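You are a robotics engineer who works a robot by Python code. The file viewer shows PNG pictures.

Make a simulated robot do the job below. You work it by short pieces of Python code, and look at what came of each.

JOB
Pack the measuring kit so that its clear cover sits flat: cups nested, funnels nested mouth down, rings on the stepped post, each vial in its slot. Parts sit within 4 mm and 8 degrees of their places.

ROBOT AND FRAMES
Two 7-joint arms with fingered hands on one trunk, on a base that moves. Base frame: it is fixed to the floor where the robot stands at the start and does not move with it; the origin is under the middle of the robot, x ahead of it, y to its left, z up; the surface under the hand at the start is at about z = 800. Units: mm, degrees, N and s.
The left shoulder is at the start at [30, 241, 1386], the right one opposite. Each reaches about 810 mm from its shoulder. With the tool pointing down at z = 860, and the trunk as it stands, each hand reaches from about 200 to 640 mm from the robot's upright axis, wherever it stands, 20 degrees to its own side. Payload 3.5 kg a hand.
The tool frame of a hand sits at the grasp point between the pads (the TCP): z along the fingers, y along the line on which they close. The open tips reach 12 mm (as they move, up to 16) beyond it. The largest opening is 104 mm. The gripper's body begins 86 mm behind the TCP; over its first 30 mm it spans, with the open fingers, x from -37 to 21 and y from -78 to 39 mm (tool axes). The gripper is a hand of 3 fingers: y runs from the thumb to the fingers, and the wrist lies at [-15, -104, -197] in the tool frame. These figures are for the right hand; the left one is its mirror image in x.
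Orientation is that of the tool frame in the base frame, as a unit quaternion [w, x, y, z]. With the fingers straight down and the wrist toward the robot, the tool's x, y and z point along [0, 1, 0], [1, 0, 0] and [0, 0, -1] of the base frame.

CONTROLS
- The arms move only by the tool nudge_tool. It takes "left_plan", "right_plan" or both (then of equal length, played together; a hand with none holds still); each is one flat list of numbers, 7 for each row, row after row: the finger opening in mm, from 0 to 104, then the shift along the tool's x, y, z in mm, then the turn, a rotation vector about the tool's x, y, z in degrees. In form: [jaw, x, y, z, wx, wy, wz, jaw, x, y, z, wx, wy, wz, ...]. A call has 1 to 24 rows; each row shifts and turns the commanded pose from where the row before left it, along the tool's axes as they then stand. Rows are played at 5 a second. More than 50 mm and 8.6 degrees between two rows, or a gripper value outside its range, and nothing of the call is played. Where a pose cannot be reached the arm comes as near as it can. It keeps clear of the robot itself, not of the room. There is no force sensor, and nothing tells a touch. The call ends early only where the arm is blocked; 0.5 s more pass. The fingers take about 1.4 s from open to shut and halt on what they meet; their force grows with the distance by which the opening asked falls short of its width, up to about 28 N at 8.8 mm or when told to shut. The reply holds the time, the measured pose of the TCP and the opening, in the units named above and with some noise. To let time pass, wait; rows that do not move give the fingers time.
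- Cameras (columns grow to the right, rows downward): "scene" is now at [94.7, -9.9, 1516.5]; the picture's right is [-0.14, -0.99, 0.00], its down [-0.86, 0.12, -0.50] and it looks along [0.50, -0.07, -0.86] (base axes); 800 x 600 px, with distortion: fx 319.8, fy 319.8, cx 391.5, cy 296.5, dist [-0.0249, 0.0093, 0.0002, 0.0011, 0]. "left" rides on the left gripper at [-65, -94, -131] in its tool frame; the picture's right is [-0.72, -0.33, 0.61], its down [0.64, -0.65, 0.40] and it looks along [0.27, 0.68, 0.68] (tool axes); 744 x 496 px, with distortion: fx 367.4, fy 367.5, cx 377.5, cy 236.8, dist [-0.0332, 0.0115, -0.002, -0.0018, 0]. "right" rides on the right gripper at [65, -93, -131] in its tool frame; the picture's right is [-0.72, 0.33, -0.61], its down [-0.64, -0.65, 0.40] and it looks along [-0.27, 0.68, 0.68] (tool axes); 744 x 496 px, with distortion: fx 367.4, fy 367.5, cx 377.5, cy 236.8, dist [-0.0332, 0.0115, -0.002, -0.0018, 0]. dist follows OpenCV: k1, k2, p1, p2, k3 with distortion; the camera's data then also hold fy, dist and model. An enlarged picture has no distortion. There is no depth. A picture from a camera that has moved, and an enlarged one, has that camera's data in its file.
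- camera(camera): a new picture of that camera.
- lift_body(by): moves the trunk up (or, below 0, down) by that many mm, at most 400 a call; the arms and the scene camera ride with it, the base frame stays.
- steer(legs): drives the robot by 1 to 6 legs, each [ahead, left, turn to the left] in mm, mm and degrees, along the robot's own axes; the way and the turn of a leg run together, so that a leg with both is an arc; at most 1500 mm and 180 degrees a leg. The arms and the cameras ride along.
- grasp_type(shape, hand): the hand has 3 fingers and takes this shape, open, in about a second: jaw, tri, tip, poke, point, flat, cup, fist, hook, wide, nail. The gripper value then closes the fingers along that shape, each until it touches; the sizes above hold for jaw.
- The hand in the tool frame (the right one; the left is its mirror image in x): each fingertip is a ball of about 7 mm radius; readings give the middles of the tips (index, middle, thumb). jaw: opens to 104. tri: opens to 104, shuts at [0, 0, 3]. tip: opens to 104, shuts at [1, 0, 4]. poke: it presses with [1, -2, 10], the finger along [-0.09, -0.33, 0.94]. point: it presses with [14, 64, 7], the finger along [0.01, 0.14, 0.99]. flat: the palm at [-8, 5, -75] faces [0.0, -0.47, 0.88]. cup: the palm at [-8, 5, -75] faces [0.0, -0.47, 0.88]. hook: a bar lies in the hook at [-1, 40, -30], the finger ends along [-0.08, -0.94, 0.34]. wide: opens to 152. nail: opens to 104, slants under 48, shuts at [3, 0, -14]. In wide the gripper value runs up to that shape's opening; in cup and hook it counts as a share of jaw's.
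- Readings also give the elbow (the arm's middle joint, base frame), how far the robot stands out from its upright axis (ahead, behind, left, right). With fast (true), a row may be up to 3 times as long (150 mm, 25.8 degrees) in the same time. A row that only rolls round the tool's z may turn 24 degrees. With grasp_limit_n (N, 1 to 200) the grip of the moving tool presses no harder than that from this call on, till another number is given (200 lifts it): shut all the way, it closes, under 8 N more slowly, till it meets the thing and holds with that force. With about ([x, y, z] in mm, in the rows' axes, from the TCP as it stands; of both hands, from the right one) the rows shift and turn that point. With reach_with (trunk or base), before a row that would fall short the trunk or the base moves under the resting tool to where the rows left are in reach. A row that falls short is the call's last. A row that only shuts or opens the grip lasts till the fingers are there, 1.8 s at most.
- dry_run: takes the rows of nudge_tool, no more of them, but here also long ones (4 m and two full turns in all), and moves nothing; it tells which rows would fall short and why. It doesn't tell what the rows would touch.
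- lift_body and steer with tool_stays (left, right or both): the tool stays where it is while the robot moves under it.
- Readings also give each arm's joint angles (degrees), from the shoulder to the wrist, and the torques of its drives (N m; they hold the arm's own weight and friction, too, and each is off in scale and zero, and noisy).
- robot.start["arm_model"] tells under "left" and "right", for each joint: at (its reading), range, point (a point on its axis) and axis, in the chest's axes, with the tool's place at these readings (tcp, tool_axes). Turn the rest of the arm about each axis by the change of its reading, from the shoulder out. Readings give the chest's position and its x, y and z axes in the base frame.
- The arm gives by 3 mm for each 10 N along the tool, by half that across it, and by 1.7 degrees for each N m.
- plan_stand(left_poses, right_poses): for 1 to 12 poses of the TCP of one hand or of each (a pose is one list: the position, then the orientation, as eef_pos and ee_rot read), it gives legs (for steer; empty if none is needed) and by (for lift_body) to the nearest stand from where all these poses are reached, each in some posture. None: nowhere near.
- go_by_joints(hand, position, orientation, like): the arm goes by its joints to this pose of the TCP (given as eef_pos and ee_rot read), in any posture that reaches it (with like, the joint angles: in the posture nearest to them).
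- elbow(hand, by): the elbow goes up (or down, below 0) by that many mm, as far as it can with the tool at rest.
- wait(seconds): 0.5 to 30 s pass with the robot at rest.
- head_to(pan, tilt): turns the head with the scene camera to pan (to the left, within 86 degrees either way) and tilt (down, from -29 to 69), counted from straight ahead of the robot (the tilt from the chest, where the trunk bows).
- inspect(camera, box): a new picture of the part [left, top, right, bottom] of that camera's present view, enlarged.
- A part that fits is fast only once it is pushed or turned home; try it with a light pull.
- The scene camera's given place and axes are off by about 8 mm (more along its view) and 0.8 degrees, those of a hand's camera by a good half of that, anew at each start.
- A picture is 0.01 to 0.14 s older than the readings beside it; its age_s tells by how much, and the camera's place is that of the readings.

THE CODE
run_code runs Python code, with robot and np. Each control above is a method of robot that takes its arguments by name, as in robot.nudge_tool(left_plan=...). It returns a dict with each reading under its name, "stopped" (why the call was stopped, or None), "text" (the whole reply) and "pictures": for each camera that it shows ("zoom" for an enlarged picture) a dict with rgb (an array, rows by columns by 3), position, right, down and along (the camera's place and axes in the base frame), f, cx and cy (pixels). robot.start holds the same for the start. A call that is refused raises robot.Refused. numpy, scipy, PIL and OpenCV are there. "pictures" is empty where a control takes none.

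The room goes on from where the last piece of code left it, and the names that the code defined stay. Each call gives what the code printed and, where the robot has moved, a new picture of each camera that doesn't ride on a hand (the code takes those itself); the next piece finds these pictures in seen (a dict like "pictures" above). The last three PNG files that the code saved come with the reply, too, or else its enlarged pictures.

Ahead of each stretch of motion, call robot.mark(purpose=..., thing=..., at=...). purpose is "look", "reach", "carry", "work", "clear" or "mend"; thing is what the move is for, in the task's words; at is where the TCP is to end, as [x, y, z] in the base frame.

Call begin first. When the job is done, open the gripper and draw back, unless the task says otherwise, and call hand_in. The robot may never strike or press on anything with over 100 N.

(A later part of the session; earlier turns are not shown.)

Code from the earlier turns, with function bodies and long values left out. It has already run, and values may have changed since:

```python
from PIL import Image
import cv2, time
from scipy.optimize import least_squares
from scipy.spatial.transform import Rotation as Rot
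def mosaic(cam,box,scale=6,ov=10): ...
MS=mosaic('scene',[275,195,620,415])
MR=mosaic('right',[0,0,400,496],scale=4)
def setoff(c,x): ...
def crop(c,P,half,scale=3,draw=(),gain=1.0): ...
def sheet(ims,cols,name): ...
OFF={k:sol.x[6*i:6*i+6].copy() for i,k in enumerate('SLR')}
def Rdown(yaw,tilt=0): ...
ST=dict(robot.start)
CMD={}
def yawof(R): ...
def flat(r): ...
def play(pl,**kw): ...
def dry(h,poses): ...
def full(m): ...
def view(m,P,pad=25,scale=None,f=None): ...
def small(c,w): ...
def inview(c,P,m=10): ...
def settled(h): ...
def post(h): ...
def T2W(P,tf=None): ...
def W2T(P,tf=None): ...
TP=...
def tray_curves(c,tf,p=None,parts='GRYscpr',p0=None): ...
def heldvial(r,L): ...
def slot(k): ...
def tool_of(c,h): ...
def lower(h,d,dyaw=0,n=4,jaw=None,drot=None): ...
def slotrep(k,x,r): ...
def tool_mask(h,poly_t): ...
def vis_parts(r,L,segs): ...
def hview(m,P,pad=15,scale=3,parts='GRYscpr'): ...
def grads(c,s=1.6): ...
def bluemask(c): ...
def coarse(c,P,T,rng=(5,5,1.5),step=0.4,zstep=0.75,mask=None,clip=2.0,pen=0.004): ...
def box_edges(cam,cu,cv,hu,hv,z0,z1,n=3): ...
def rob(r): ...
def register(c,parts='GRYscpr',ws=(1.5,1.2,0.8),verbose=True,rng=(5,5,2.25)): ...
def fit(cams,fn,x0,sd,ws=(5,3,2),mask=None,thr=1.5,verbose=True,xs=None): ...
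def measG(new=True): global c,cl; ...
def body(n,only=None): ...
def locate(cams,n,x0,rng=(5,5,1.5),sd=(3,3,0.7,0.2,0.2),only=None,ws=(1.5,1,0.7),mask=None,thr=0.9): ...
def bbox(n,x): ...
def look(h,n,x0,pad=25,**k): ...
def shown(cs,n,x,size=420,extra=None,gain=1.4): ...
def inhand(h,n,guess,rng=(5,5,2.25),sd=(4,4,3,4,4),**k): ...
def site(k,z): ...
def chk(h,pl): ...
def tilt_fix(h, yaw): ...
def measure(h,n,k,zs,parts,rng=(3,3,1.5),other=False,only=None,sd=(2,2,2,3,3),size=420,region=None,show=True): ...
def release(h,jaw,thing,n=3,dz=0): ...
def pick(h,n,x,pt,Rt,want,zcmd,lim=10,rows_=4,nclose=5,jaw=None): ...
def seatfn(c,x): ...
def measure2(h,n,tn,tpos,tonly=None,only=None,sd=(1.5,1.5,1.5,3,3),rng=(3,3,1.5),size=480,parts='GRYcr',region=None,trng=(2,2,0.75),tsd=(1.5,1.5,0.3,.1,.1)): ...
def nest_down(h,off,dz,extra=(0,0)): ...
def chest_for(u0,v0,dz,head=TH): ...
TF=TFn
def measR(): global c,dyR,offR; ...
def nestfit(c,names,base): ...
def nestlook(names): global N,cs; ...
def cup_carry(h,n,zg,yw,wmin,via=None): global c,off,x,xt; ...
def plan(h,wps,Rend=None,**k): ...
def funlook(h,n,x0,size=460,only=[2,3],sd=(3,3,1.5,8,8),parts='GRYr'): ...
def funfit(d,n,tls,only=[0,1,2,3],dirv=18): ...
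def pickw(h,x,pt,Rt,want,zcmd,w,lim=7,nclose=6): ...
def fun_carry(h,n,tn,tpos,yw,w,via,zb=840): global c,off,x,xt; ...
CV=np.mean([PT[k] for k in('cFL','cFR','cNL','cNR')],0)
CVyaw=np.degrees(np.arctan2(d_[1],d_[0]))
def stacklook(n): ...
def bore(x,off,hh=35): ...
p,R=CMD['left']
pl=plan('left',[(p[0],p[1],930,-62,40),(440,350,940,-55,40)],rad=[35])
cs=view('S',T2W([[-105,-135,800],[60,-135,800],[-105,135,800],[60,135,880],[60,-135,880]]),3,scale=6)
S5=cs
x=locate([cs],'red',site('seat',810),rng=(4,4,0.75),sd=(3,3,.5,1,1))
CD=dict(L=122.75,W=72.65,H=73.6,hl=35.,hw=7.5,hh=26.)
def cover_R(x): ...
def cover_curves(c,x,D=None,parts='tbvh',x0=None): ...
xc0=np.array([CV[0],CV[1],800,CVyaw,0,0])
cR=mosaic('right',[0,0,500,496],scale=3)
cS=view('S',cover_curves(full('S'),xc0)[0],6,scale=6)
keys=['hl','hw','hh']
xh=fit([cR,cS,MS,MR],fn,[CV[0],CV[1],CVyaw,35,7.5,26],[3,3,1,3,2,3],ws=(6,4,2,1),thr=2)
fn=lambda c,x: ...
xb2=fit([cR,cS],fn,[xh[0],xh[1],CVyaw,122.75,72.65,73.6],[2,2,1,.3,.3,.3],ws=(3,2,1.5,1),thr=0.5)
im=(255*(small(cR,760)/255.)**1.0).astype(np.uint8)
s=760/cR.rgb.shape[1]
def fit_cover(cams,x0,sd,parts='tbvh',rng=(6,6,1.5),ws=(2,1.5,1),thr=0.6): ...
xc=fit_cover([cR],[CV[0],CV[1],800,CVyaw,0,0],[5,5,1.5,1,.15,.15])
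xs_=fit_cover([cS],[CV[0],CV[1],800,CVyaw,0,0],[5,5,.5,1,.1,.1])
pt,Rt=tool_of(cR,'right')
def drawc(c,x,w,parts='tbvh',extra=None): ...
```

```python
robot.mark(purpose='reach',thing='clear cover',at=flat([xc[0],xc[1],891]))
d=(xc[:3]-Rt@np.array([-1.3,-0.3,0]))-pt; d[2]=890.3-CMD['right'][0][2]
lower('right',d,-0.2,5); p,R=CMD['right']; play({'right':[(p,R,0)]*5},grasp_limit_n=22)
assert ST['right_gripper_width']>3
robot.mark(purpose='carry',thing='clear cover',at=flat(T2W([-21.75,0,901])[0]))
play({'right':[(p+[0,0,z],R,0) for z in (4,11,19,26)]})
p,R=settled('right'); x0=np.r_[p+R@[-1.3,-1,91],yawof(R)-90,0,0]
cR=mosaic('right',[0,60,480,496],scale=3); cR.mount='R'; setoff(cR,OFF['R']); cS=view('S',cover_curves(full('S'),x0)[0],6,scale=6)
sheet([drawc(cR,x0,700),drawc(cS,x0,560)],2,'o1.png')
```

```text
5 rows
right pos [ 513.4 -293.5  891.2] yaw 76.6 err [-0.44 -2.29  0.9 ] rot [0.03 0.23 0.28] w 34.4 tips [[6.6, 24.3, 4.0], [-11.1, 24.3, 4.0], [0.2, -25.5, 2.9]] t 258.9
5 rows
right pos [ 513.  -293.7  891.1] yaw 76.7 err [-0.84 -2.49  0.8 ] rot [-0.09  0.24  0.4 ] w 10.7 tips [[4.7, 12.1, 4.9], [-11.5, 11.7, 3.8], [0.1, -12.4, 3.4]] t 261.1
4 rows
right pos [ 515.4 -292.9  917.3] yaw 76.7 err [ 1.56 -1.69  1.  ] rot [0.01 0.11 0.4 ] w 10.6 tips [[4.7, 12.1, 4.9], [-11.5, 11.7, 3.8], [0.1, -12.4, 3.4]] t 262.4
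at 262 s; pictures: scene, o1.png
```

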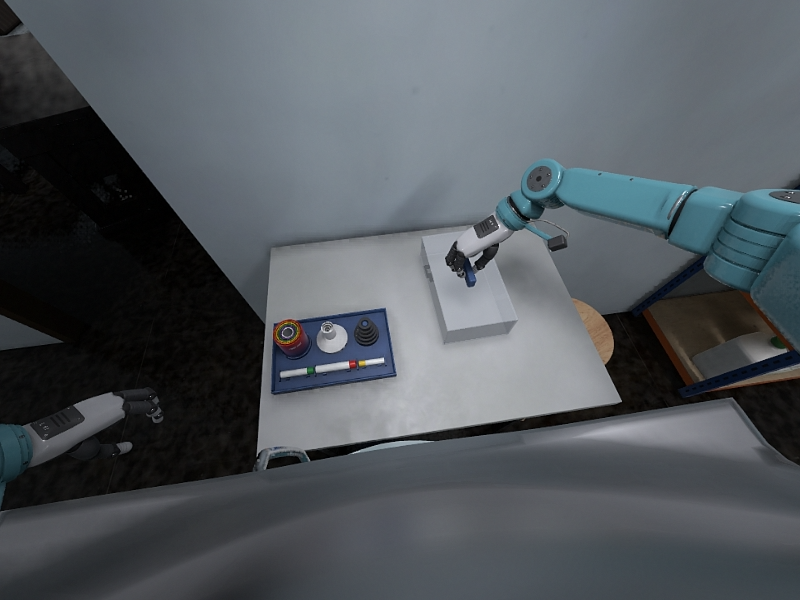

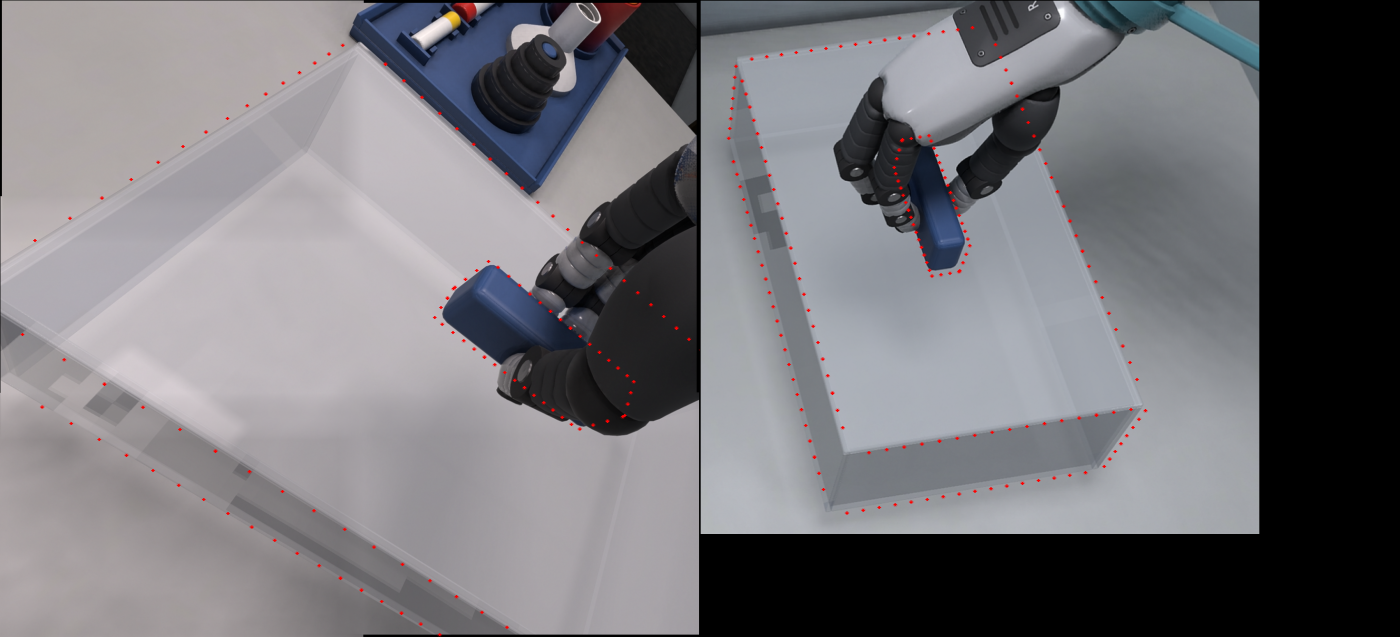

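```python
def corner(x,a,b,top): return np.array(x[:3])+cover_R(x)@[a*CD['L'],b*CD['W'],CD['H']*top]
def cover_picks(obs,x0,sd):
    x0=np.array(x0,float)
    f=lambda x: np.r_[np.concatenate([(c.proj(corner(x,*k))[0]-uv)/(c.f/np.linalg.norm(corner(x,*k)-c.pos))/0.6 for c,k,uv in obs]),(x-x0)/sd]
    s=least_squares(f,x0); print('picks',s.x,'rms %.2f'%np.sqrt(np.mean(s.fun**2))); return s.x
sS=cS.rgb.shape[1]/560; sR=cR.rgb.shape[1]/700
obs=[(cS,k,(np.array(uv)-[700,0])*sS) for k,uv in[((-1,1,1),(846,453)),((-1,-1,1),(1142,405)),((-1,1,0),(829,511)),((-1,-1,0),(1098,467)),((1,1,1),(737,59))]]+[(cR,(-1,1,1),np.array((362,42))*sR)]
xp=cover_picks(obs,x0,[4,4,1.5,2,2,2])
xa=fit([cS,cR],lambda c,x:cover_curves(c,x,parts='tbv',x0=xp),xp,[2,2,1.5,1,1,1],ws=(3,2,1.2),thr=0.6)
pt,Rt=tool_of(cR,'right'); COV=((xa[:3]-pt)@Rt,Rt.T@cover_R(xa)); print(COV[0],np.degrees(Rot.from_matrix(cover_R(xa)@Rot.from_euler('z',90-yawof(Rt),degrees=True).as_matrix()).as_rotvec()))
sheet([drawc(cR,xa,560,'tbv'),drawc(cS,xa,480,'tbv')],2,'o1.png')
# tray pose from the recent registrations
TFa=fit([S5],lambda c,x:tray_curves(c,x,parts='GRYr'),TF,[2,2,1],ws=(2,1),thr=0.8)
setoff(S5,OFF['S']); TFb=fit([S5],lambda c,x:tray_curves(c,x,parts='GRYr'),TF+[1,-.6,0],[2,2,1],ws=(3,2,1),thr=0.8)
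```

```text
picks [ 516.75 -295.13  824.63  -13.8    -0.54    0.02] rms 0.74
fit [ 516.24 -294.43  824.12  -13.95   -0.47    0.21] inl 131/157
[-2.69 -0.74 92.13] [-0.47  0.21 -0.68]
fit [526.99  24.65 -14.72] inl 204/327
fit [528.55  24.45 -14.38] inl 197/329
at 262 s; pictures: o1.png
```

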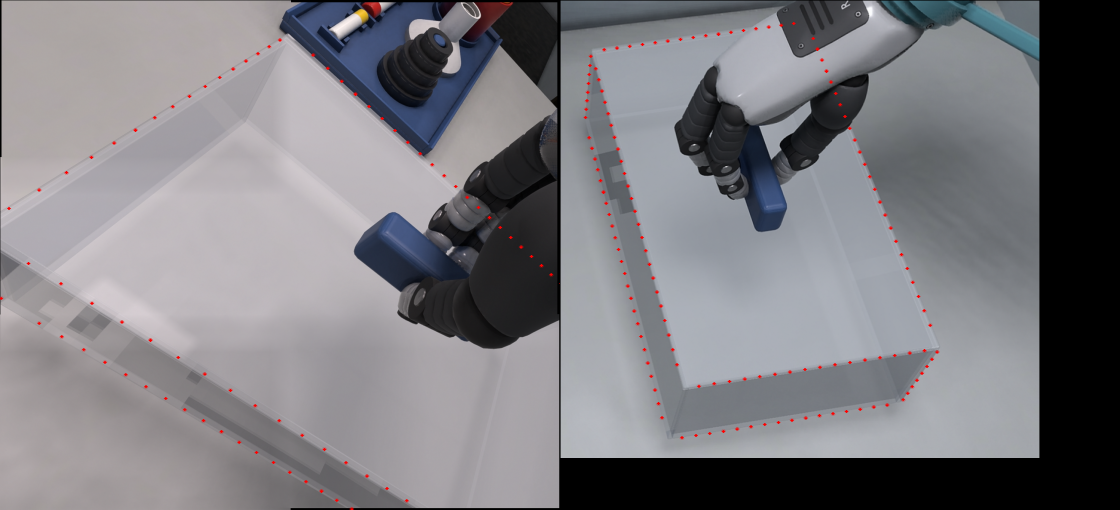

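```python
print(TP)
S=full('S'); Rr=full('R'); Ll=full('L')
sheet([small(S,800),small(Rr,800),small(Ll,800)],2,'o1.png')
print(ST['right_joints'] if 'right_joints' in ST else [k for k in ST])
```

```text
{'zf': 809.3142948870235, 'us': -66.88096883600281, 'vG': 76.35468721854858, 'vR': -5.935662078733393, 'vY': -81.21334581190901, 'cG': 21, 'cR': 25.5, 'cY': 16.5, 'gG': 9.4, 'gR': 10.4, 'gY': 8.4, 'hG': 6.9, 'hR': 7.9, 'hY': 5.9, 'sG': 37.846238761330504, 'sR': 45.0792179719457, 'sY': 29.961572043513318, 'ct': 1.45, 'cl': 3.95, 'st': 1.45, 'sl': 11.95, 'sh': 8.8, 'seatv': 80.1, 'postv': -79.09759232266536, 'conev': 0.0, 'seatz': 815.4718177828282, 'seatr': 34.5, 'seatri': 31.0, 'conez': 823.213416267396, 'coner': 7.635736534674531, 'conezb': 814.1389819697463, 'conerb': 16.825281513849053, 'pr': 19.833061548241318, 'pdr': 3.4830924450927996, 'pdz': 12.079133390853418, 'uF': 58.188758802637174, 'uN': -101.70622711842178, 'vE': 130.23051923049465, 'rt': 5.2288345051635785, 'rz': 818.1143368609885}
['stopped', 'text', 'clock', 'left_eef_pos', 'left_ee_rot', 'left_gripper_width', 'left_shape', 'left_fingertips', 'left_joint angles', 'left_joint torques', 'left_elbow', 'right_eef_pos', 'right_ee_rot', 'right_gripper_width', 'right_shape', 'right_fingertips', 'right_joint angles', 'right_joint torques', 'right_elbow', 'trunk travel left (down, up)', 'robot x, y, heading', 'stands out', 'chest position', 'chest axes', 'head pan, tilt', 'pictures', 'arm_model', "left joints allow a turn about the tool's z of", "right joints allow a turn about the tool's z of"]
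at 262 s; pictures: o1.png
```

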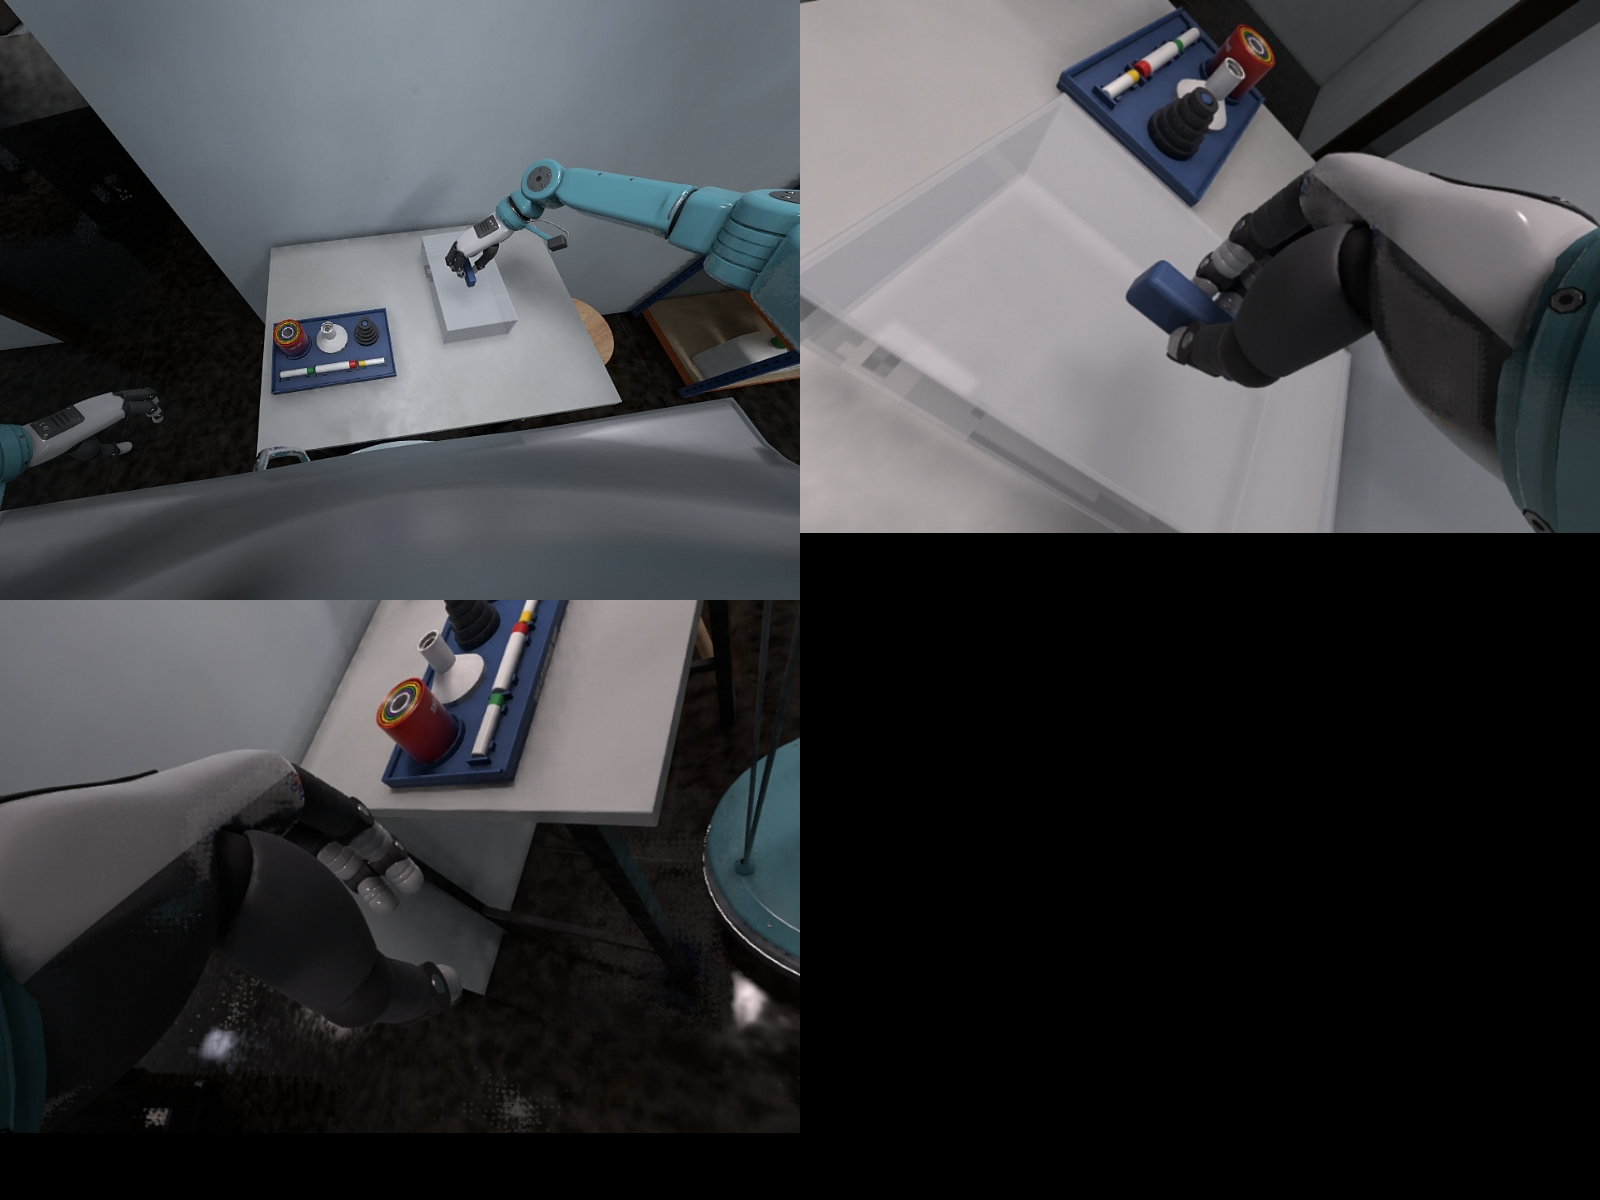

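```python
Pc=np.array([corner(xa,a,b,t) for a in(1,-1) for b in(1,-1) for t in(0,1)])
c=view('S',Pc,10,scale=5)
sheet([small(c,1000)],1,'o1.png')
yawT=-14.6
yh=yawT+0.68
Rc_des=cover_R([0,0,0,yawT-90,0,0])
Rh=Rc_des@COV[1].T
print(yawof(Rh),np.degrees(Rot.from_matrix(Rh@Rdown(yawof(Rh)).T).as_rotvec()))
print(COV[1], cover_R(xa))
ctr=T2W([-21.75,0,824])[0]
pt=ctr-Rh@COV[0]; print(ctr,pt)
print(ST['right_joint angles'],ST["right joints allow a turn about the tool's z of"])
```

```text
-13.920320418980364 [-0.   -0.45  0.  ]
[[-1.   -0.01  0.  ]
 [-0.01  1.    0.01]
 [-0.    0.01 -1.  ]] [[ 0.97  0.24  0.  ]
 [-0.24  0.97  0.01]
 [-0.   -0.01  1.  ]]
[505.91  30.11 824.  ] [506.54  32.55 916.13]
[63.5, 39.9, -86.1, 66.9, 114.6, -56.2, -81.7] [30.0, -60.0]
at 262 s; pictures: o1.png
```

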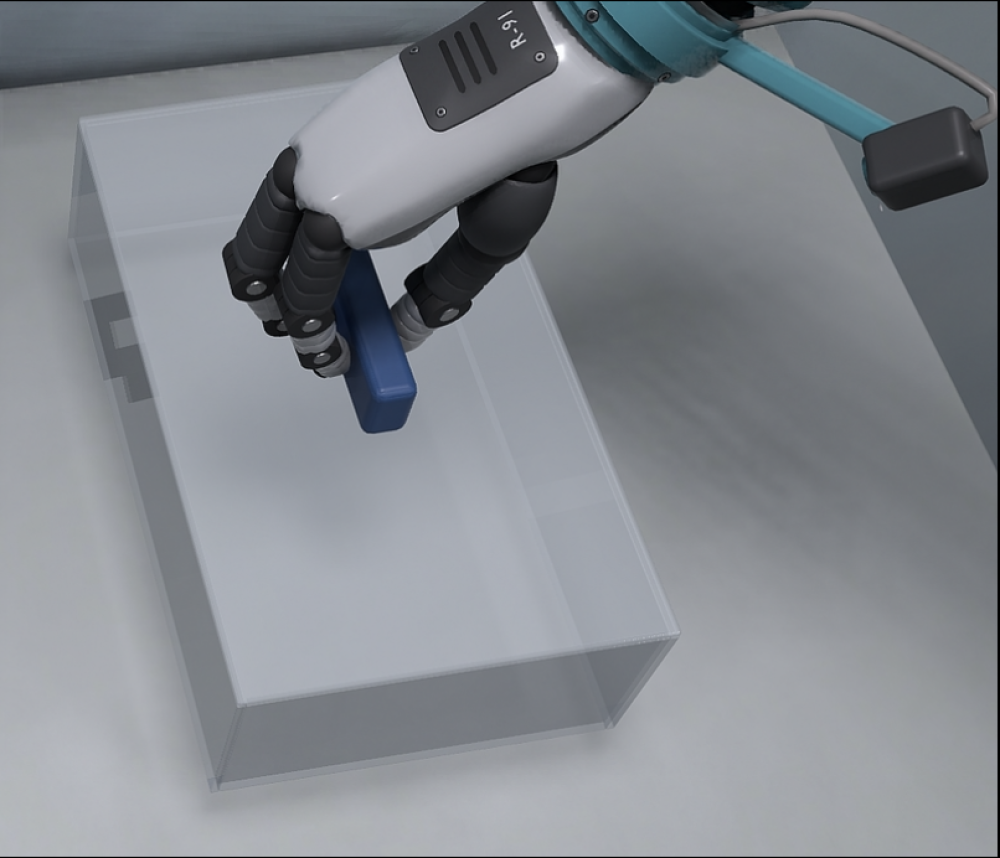

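```python
p0=CMD['right'][0]; y0=yawof(CMD['right'][1]); ye=yawof(Rh)
pe=np.array([pt[0]+0.3,pt[1]+0.6,978.])
wps=[(p0[0],p0[1]+12,994,y0-6,0),(pe[0],pe[1]-25,994,ye+1.5,0),(pe[0],pe[1],978,ye,0)]
pl=plan('right',wps,Rend=Rh,rad=[45,14],v=34,v0=10,v1=6)
for p,R,j in pl:
    cb=p+R@COV[0]; Rc=R@COV[1]
    cs=np.array([cb+Rc@[a*123,b*73,0] for a in(1,-1) for b in(1,-1)])
    print(p,round(yawof(R),1),'zb %.1f'%cs[:,2].min(),'vmax %.0f'%W2T(cs)[:,1].max())
print(dry('right',pl))
```

```text
[ 513.84 -289.41  927.94] 75.4 zb 835.1 vmax -234
[ 513.84 -285.76  951.07] 73.6 zb 858.3 vmax -226
[ 513.62 -272.31  980.36] 68.7 zb 887.6 vmax -204
[ 513.04 -246.4   992.98] 60.9 zb 900.3 vmax -164
[ 512.38 -219.12  994.  ] 53.0 zb 901.4 vmax -126
[ 511.71 -191.73  994.  ] 45.1 zb 901.5 vmax -89
[ 511.05 -164.34  994.  ] 37.2 zb 901.6 vmax -55
[ 510.38 -136.94  994.  ] 29.3 zb 901.6 vmax -23
[ 509.71 -109.55  994.  ] 21.5 zb 901.7 vmax 6
[509.04 -82.16 994.  ] 13.6 zb 901.8 vmax 33
[508.38 -54.77 994.  ] 5.7 zb 901.9 vmax 57
[507.72 -27.59 994.  ] -2.1 zb 901.9 vmax 78
[507.16  -4.61 993.97] -8.7 zb 901.8 vmax 94
[506.86  15.15 989.16] -12.7 zb 897.0 vmax 108
[506.84  27.16 981.83] -13.6 zb 889.7 vmax 119
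[506.84  33.15 978.  ] -13.9 zb 885.9 vmax 124
every row is in reach
right fingertips at the last pose, as now bent (base frame): [[519.0, 34.0, 974.0], [516.0, 19.0, 974.0], [494.0, 35.0, 975.0]]
at 262 s; pictures: scene
```

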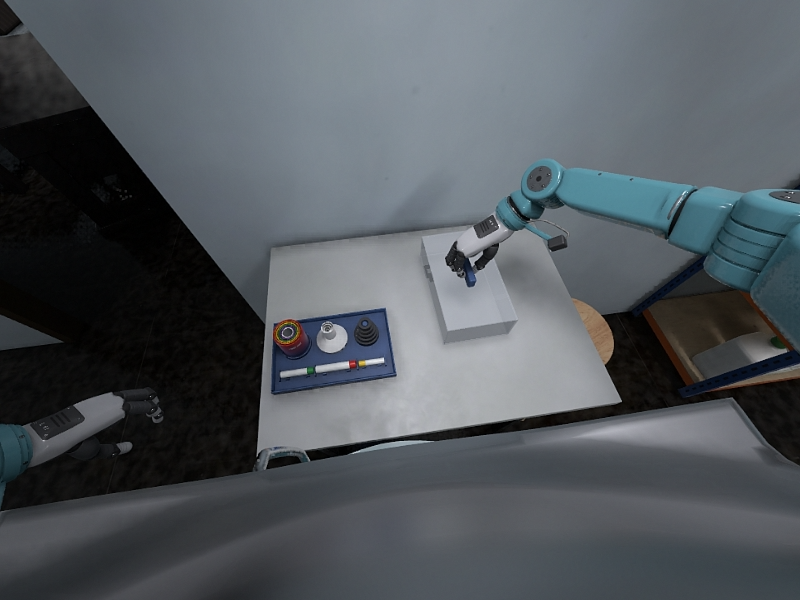

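```python
ext=pl+[(pl[-1][0]+[0,0,-z],pl[-1][1],0) for z in(20,40,60,78)]
print(dry('right',ext)[:200])
chk('right',ext)
robot.mark(purpose='carry',thing='clear cover',at=flat(np.array([pe[0],pe[1],902.])))
play({'right':pl})
post('right')
S=full('S'); Rr=full('R'); Ll=full('L')
sheet([small(S,800),small(Rr,800),small(Ll,800)],2,'o1.png')
```

```text
every row is in reach
right fingertips at the last pose, as now bent (base frame): [[519.0, 34.0, 896.0], [516.0, 19.0, 896.0], [494.0, 35.0, 897.0]]
16 rows
right pos [506.2  33.  979.3] yaw -13.3 err [-0.64 -0.15  1.3 ] rot [-0.11  0.22  0.59] w 10.1 tips [[4.7, 12.1, 4.9], [-11.5, 11.7, 3.8], [0.1, -12.4, 3.4]] t 265.8
 settled [505.18  31.57 979.13] err [-1.67 -1.58  1.13] rot [-0.1   0.01  0.44]
at 266 s; pictures: scene, o1.png
```

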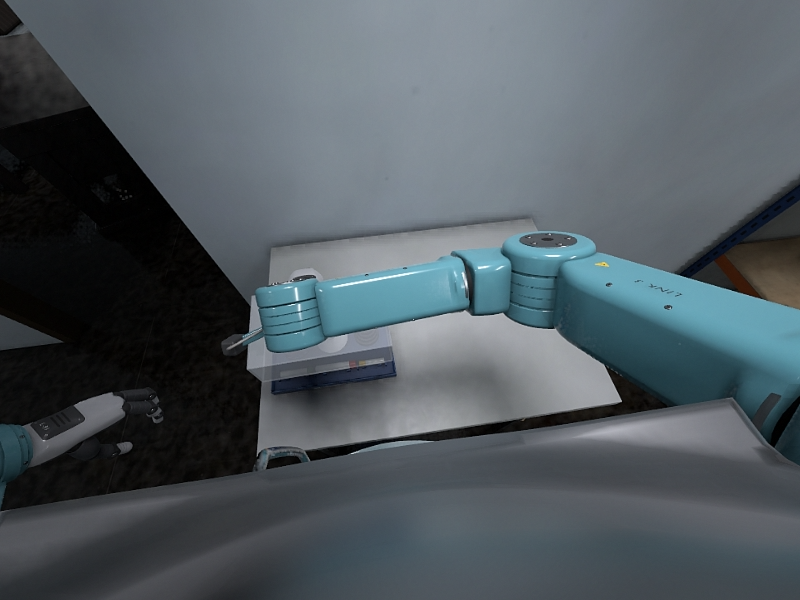

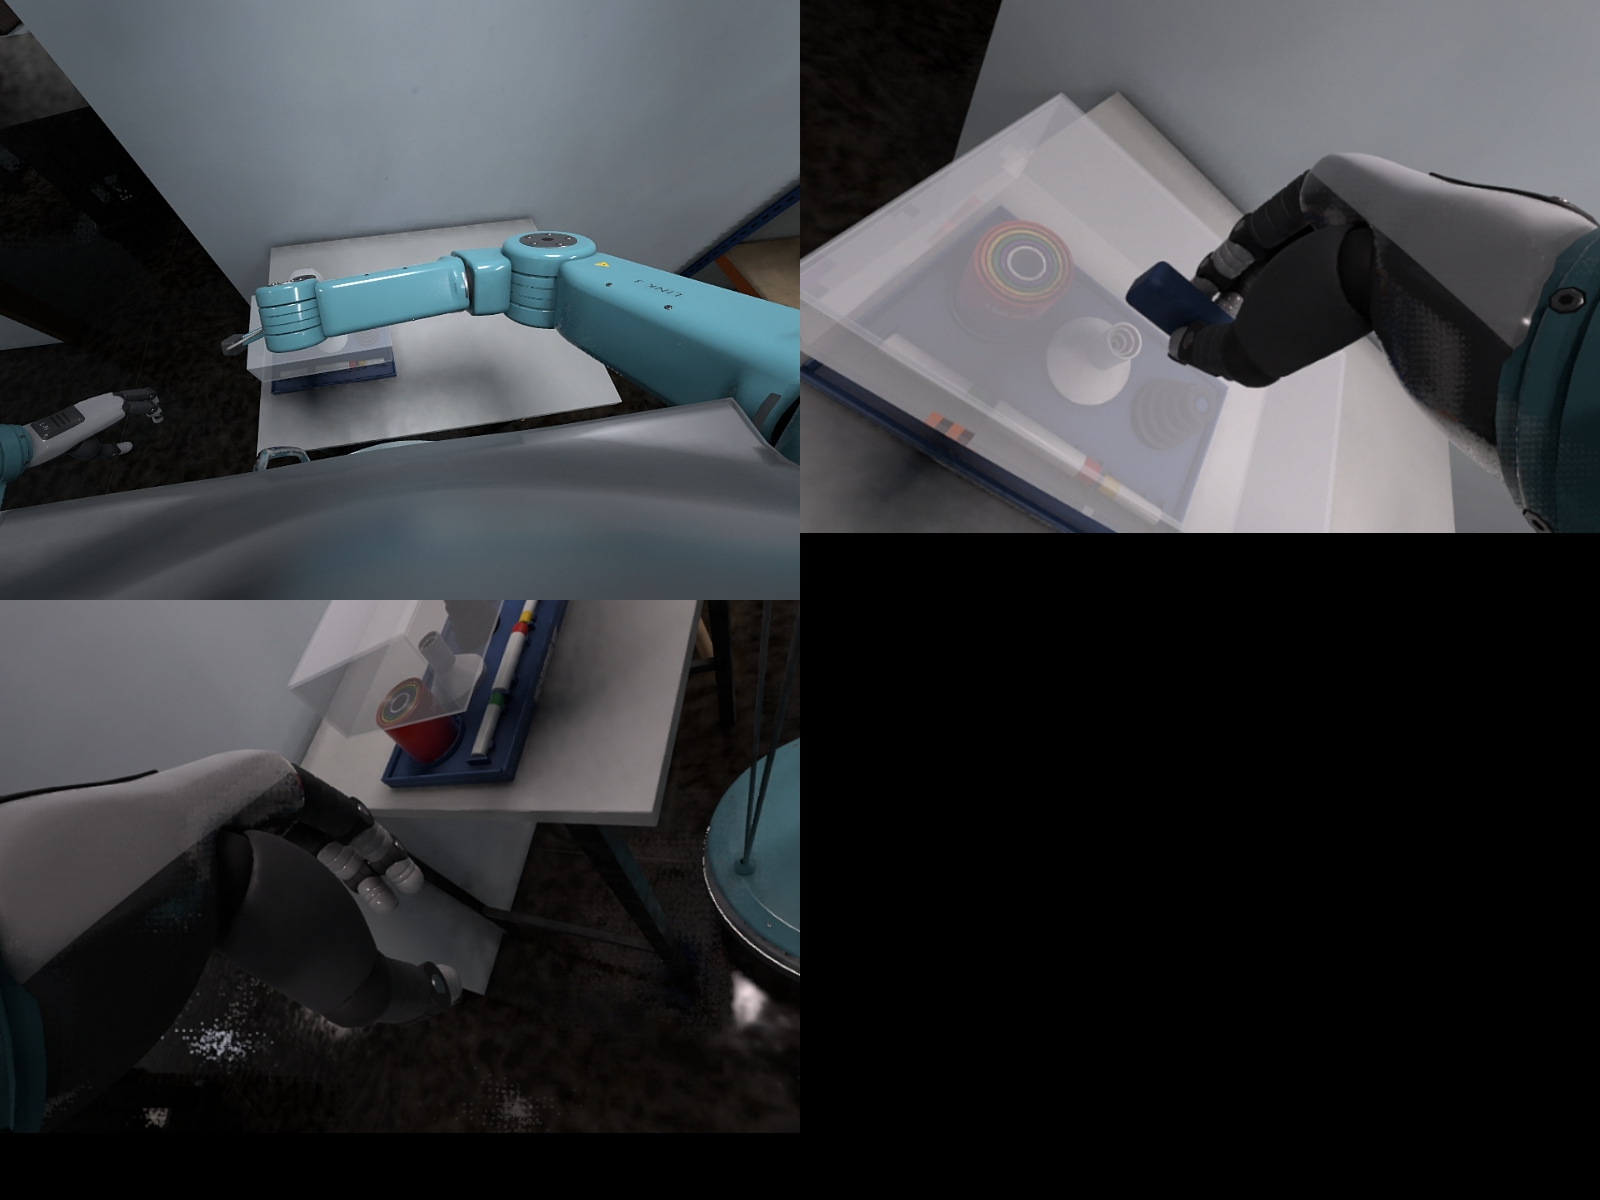

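```python
def cover_from_hand():
    p,R=settled('right'); cb=p+R@COV[0]; Rc=R@COV[1]
    yaw=np.degrees(np.arctan2(Rc[1,0],Rc[0,0])); tl=np.degrees(Rot.from_matrix(Rc@Rot.from_euler('z',-yaw,degrees=True).as_matrix()).as_rotvec())
    return np.r_[cb,yaw,tl[:2]]
xb=cover_from_hand(); print(xb,W2T(xb[:3]))
Pc=np.array([corner(xb,a,b,t) for a in(1,-1) for b in(1,-1) for t in(0,1)])
Pt=T2W([[u,v,z] for u in(-102,58) for v in(-130,130) for z in(800,818)])
cL=view('L',np.vstack([Pc,Pt]),10,scale=3)
cS=view('S',np.vstack([Pc,Pt]),10,scale=5)
cR=view('R',np.vstack([Pc,Pt]),10,scale=2)
for c,pp in((cL,'GRYr'),(cS,'r'),(cR,'GRYrp')):
    try: register(c,pp)
    except Exception as e: print('err',e)
ims=[drawc(c,xb,1000,'tbv',tray_curves(c,TF,parts='r')[0]) for c in(cL,cS,cR)]
from PIL import Image
for i,im in enumerate(ims): Image.fromarray(im).save('o%d.png'%(i+1))
```

```text
[ 504.55   28.97  887.   -104.16   -0.1     0.01] [[-22.78  -1.45 887.  ]]
reg L [ 0.19  0.84 -2.7  -0.06 -0.23 -0.16] coarse [ 3.8  -1.4  -0.75] inl 117/137
reg S [ 0.27  2.73 -0.39  0.09 -0.01 -0.02] coarse [5.   4.2  0.75] inl 8/20
reg R [ 0.  0. -0.  0.  0.  0.] coarse [ 4.2  -1.4   2.25] inl 0/0
at 266 s; pictures: o1.png, o2.png, o3.png
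```

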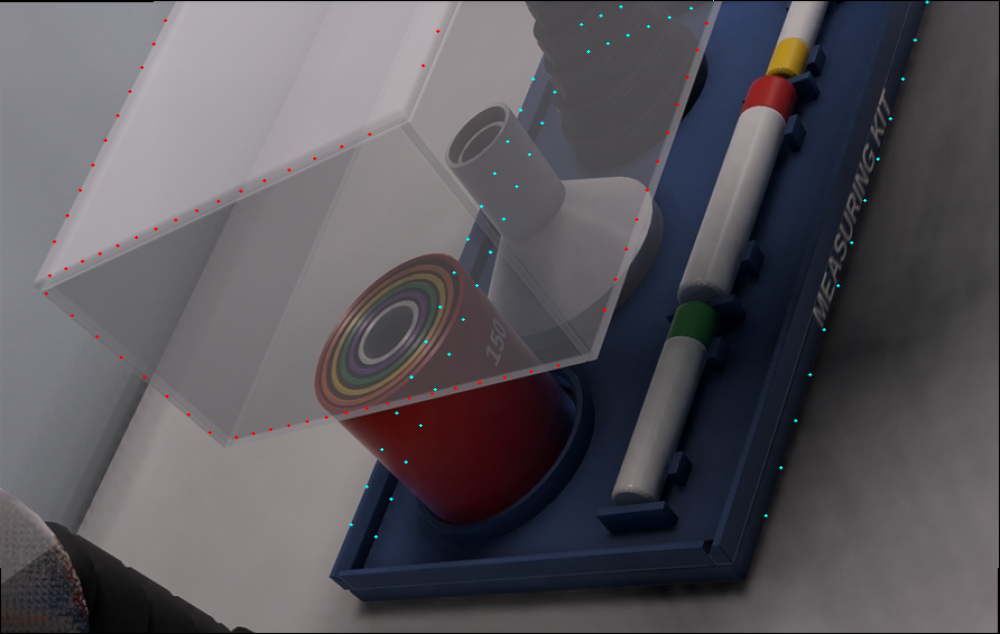

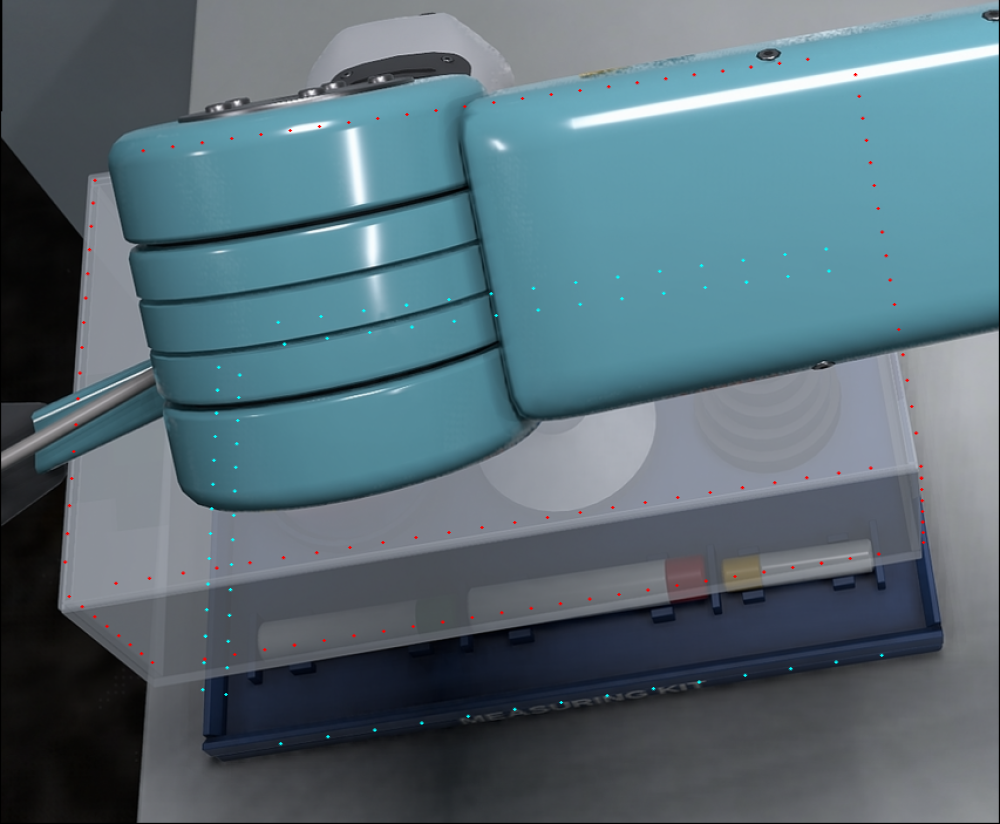

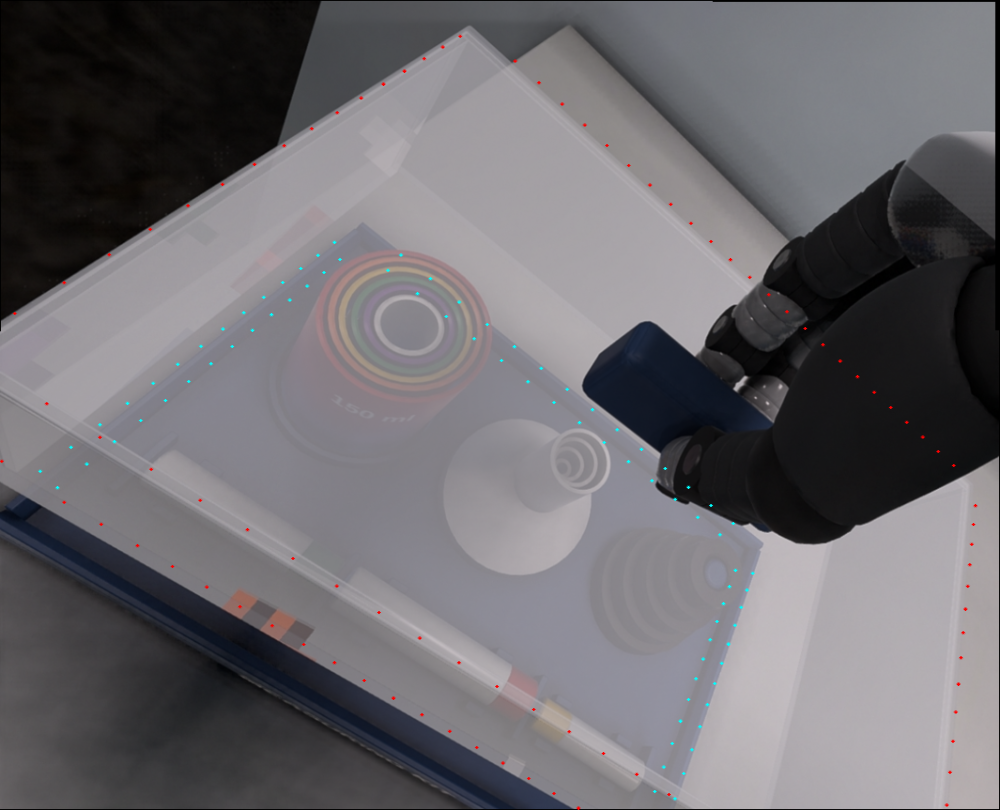

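```python
setoff(cS,OFF['S']); setoff(cR,OFF['R'])
def showx(x,tag=''): print(tag,'uvz',W2T(x[:3])[0]-[-21.75,0,0],'dyaw %.2f'%(x[3]+90-TF[2]),'tilt',x[4:])
sd=[2,2,1,0.7,0.5,0.5]
for tag,cs in(('L',[cL]),('R',[cR]),('S',[cS]),('LRS',[cL,cR,cS])):
    x=fit(cs,lambda c,x:cover_curves(c,x,parts='tbv',x0=xb),xb,sd,ws=(3,2,1.5,1),thr=0.6); showx(x,tag)
xc=x
register(cS,'GRYr')
ims=[drawc(c,xc,1200,'tbv',tray_curves(c,TF,parts='r')[0]) for c in(cL,cS,cR)]
for i,im in enumerate(ims): Image.fromarray(im).save('o%d.png'%(i+1))
```

```text
fit [ 505.16   29.61  886.65 -103.83    0.23   -0.07] inl 37/53
L uvz [ -0.6   -0.68 886.65] dyaw 1.00 tilt [ 0.23 -0.07]
fit [ 506.25   29.9   885.21 -103.61   -0.3     0.28] inl 48/75
R uvz [  0.38  -0.11 885.21] dyaw 1.22 tilt [-0.3   0.28]
fit [ 504.01   29.65  887.93 -104.71    0.04    0.4 ] inl 29/63
S uvz [ -1.72  -0.93 887.93] dyaw 0.12 tilt [0.04 0.4 ]
fit [ 505.96   29.83  886.28 -103.82    0.11   -0.27] inl 80/157
LRS uvz [  0.12  -0.26 886.28] dyaw 1.01 tilt [ 0.11 -0.27]
reg S [-0.03  1.31 -0.17  0.05 -0.07 -0.26] coarse [ 0.6 -0.6  0. ] inl 76/117
at 266 s; pictures: o1.png, o2.png, o3.png
```

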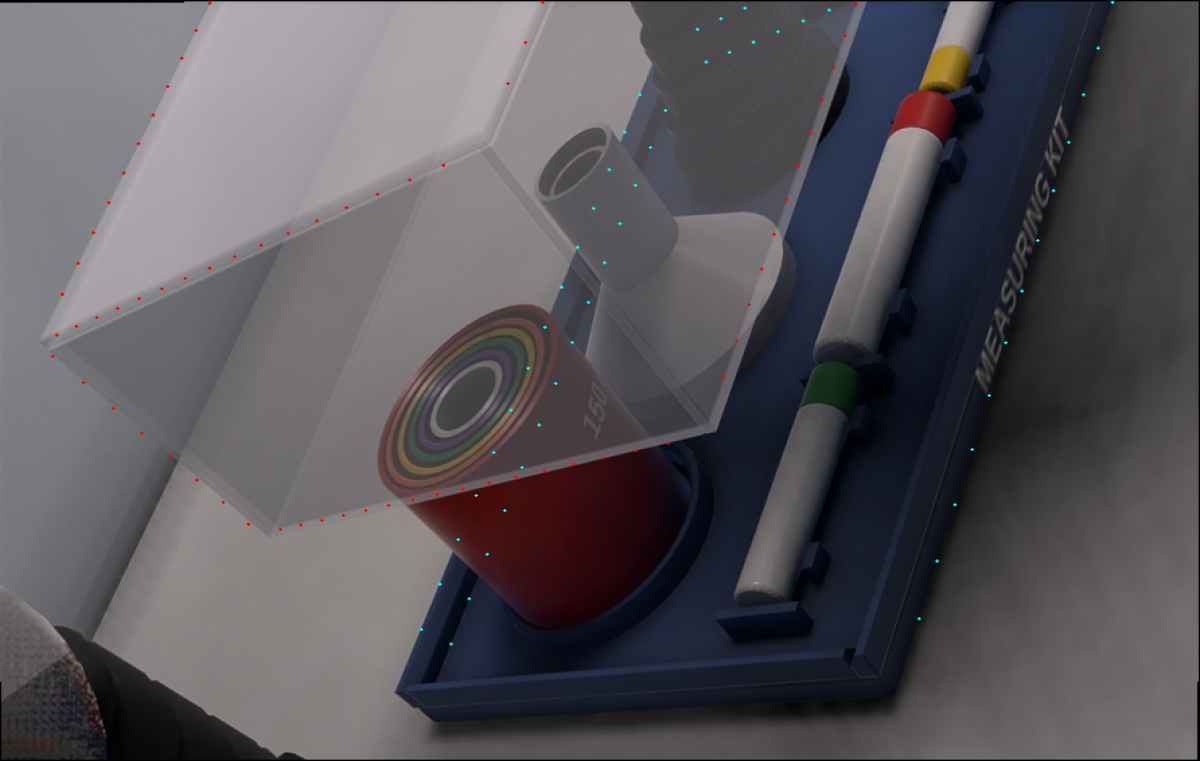

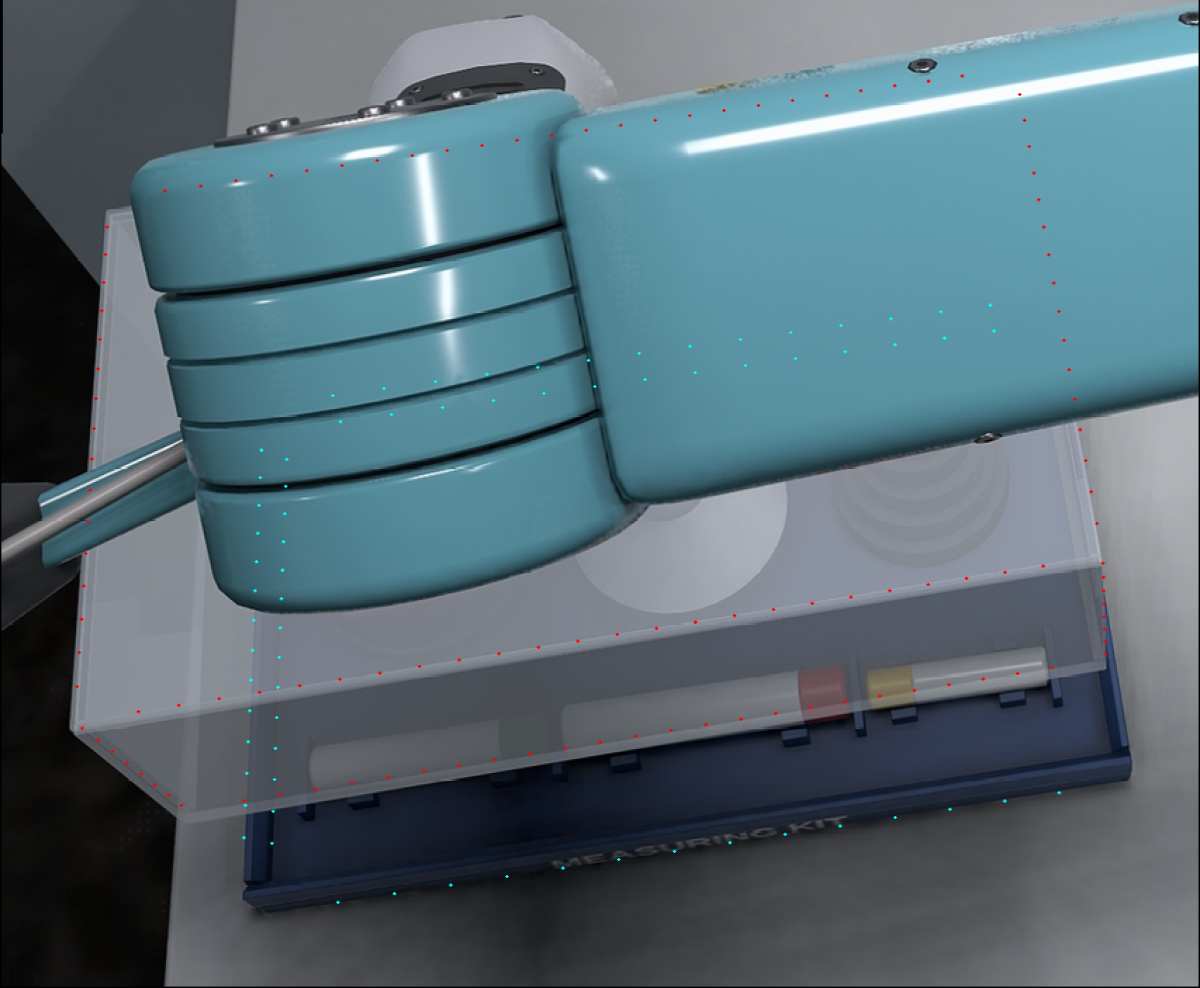

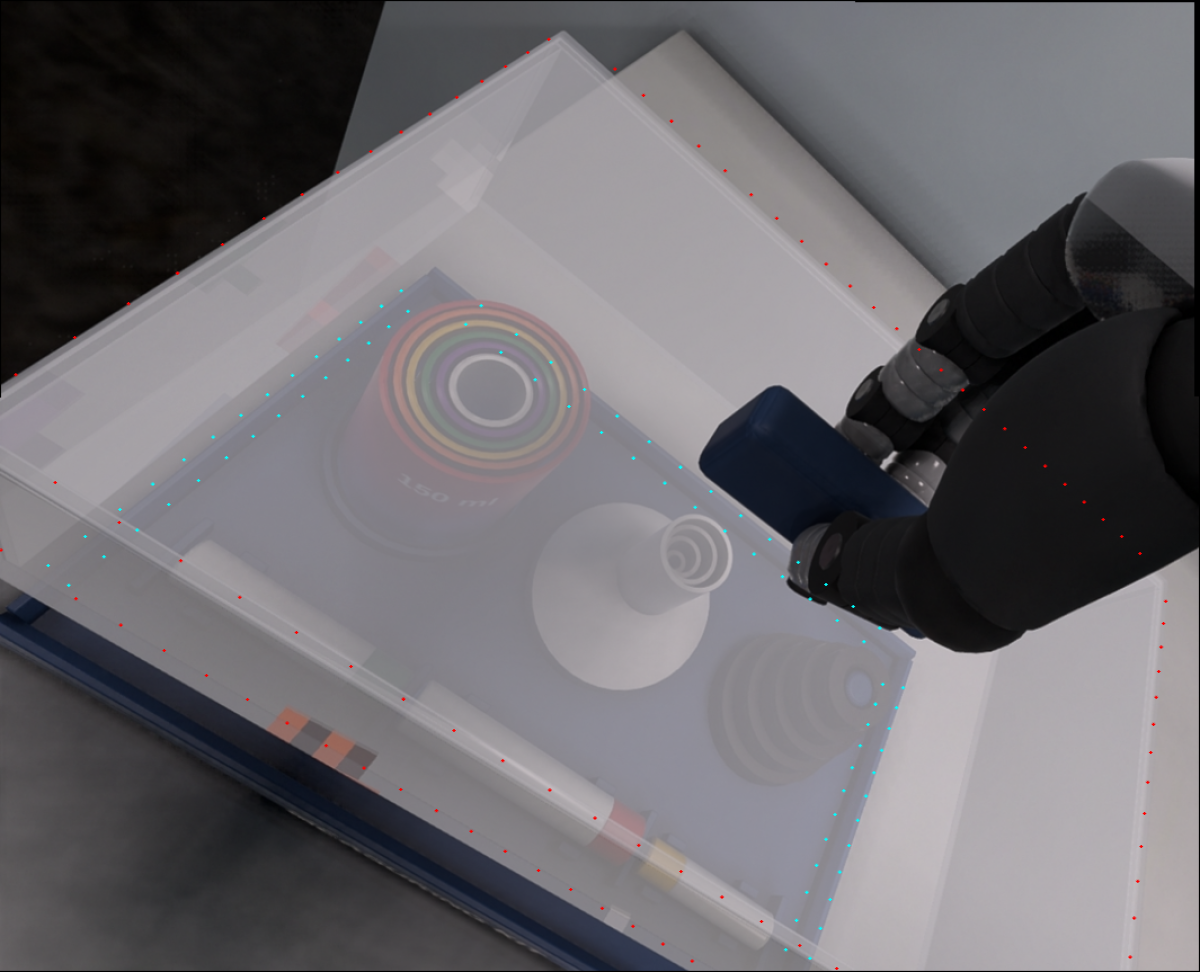

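```python
def cornersheet(items,x,half=40,out=360,fn='o1.png',cols=4):
    ims=[];info=[]
    for c,a,b,t in items:
        uv=c.proj(corner(x,a,b,t)[None])[0]; x0,y0=int(round(uv[0]))-half,int(round(uv[1]))-half
        pad=cv2.copyMakeBorder(c.rgb,200,200,200,200,cv2.BORDER_CONSTANT)
        im=pad[y0+200:y0+200+2*half,x0+200:x0+200+2*half].astype(float)
        lo,hi=np.percentile(im,[1,99.5]); im=np.clip((im-lo)/(hi-lo+1e-6)*255,0,255).astype(np.uint8)
        s=out/(2*half); im=cv2.resize(im,(out,out),interpolation=cv2.INTER_CUBIC)
        q=(uv-[x0,y0]+0.5)*s-0.5; cv2.drawMarker(im,(int(round(q[0])),int(round(q[1]))),(255,0,0),cv2.MARKER_CROSS,9,1)
        cv2.putText(im,'%s %d %d %d'%(c.mount,a,b,t),(4,14),0,0.5,(255,255,0),1)
        ppm=c.f/((corner(x,a,b,t)-c.pos)@c.R[2])
        ims.append(im); info.append((c,a,b,t,x0,y0,s)); print(c.mount,a,b,t,q,'px/mm %.1f'%(ppm*s))
    sheet(ims,cols,fn); return info
print(W2T(np.array([corner(xb,a,b,0) for a in(1,-1) for b in (1,-1)])))
items=[(cL,-1,1,1),(cL,-1,1,0),(cL,-1,-1,1),(cL,-1,-1,0),(cS,-1,1,1),(cS,-1,-1,1),(cS,-1,-1,0),(cS,1,-1,1),(cS,1,-1,0),(cR,-1,1,1),(cR,1,1,1)]
info=cornersheet(items,xb,half=24,out=384)
```

```text
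[[  51.65 -123.59  887.23]
 [ -94.34 -125.29  887.19]
 [  48.78  122.39  886.81]
 [ -97.21  120.69  886.78]]
L -1 1 1 [194.23 195.6 ] px/mm 25.0
L -1 1 0 [193.26 195.66] px/mm 21.9
L -1 -1 1 [197.58 192.23] px/mm 35.1
L -1 -1 0 [198.45 194.57] px/mm 29.3
S -1 1 1 [194.25 198.28] px/mm 21.2
S -1 -1 1 [199.34 193.73] px/mm 24.1
S -1 -1 0 [191.82 195.61] px/mm 21.5
S 1 -1 1 [191.96 192.15] px/mm 23.4
S 1 -1 0 [196.41 196.32] px/mm 21.0
R -1 1 1 [193.96 195.26] px/mm 27.6
R 1 1 1 [197.8 191.7] px/mm 21.3
at 266 s; pictures: o1.png
```

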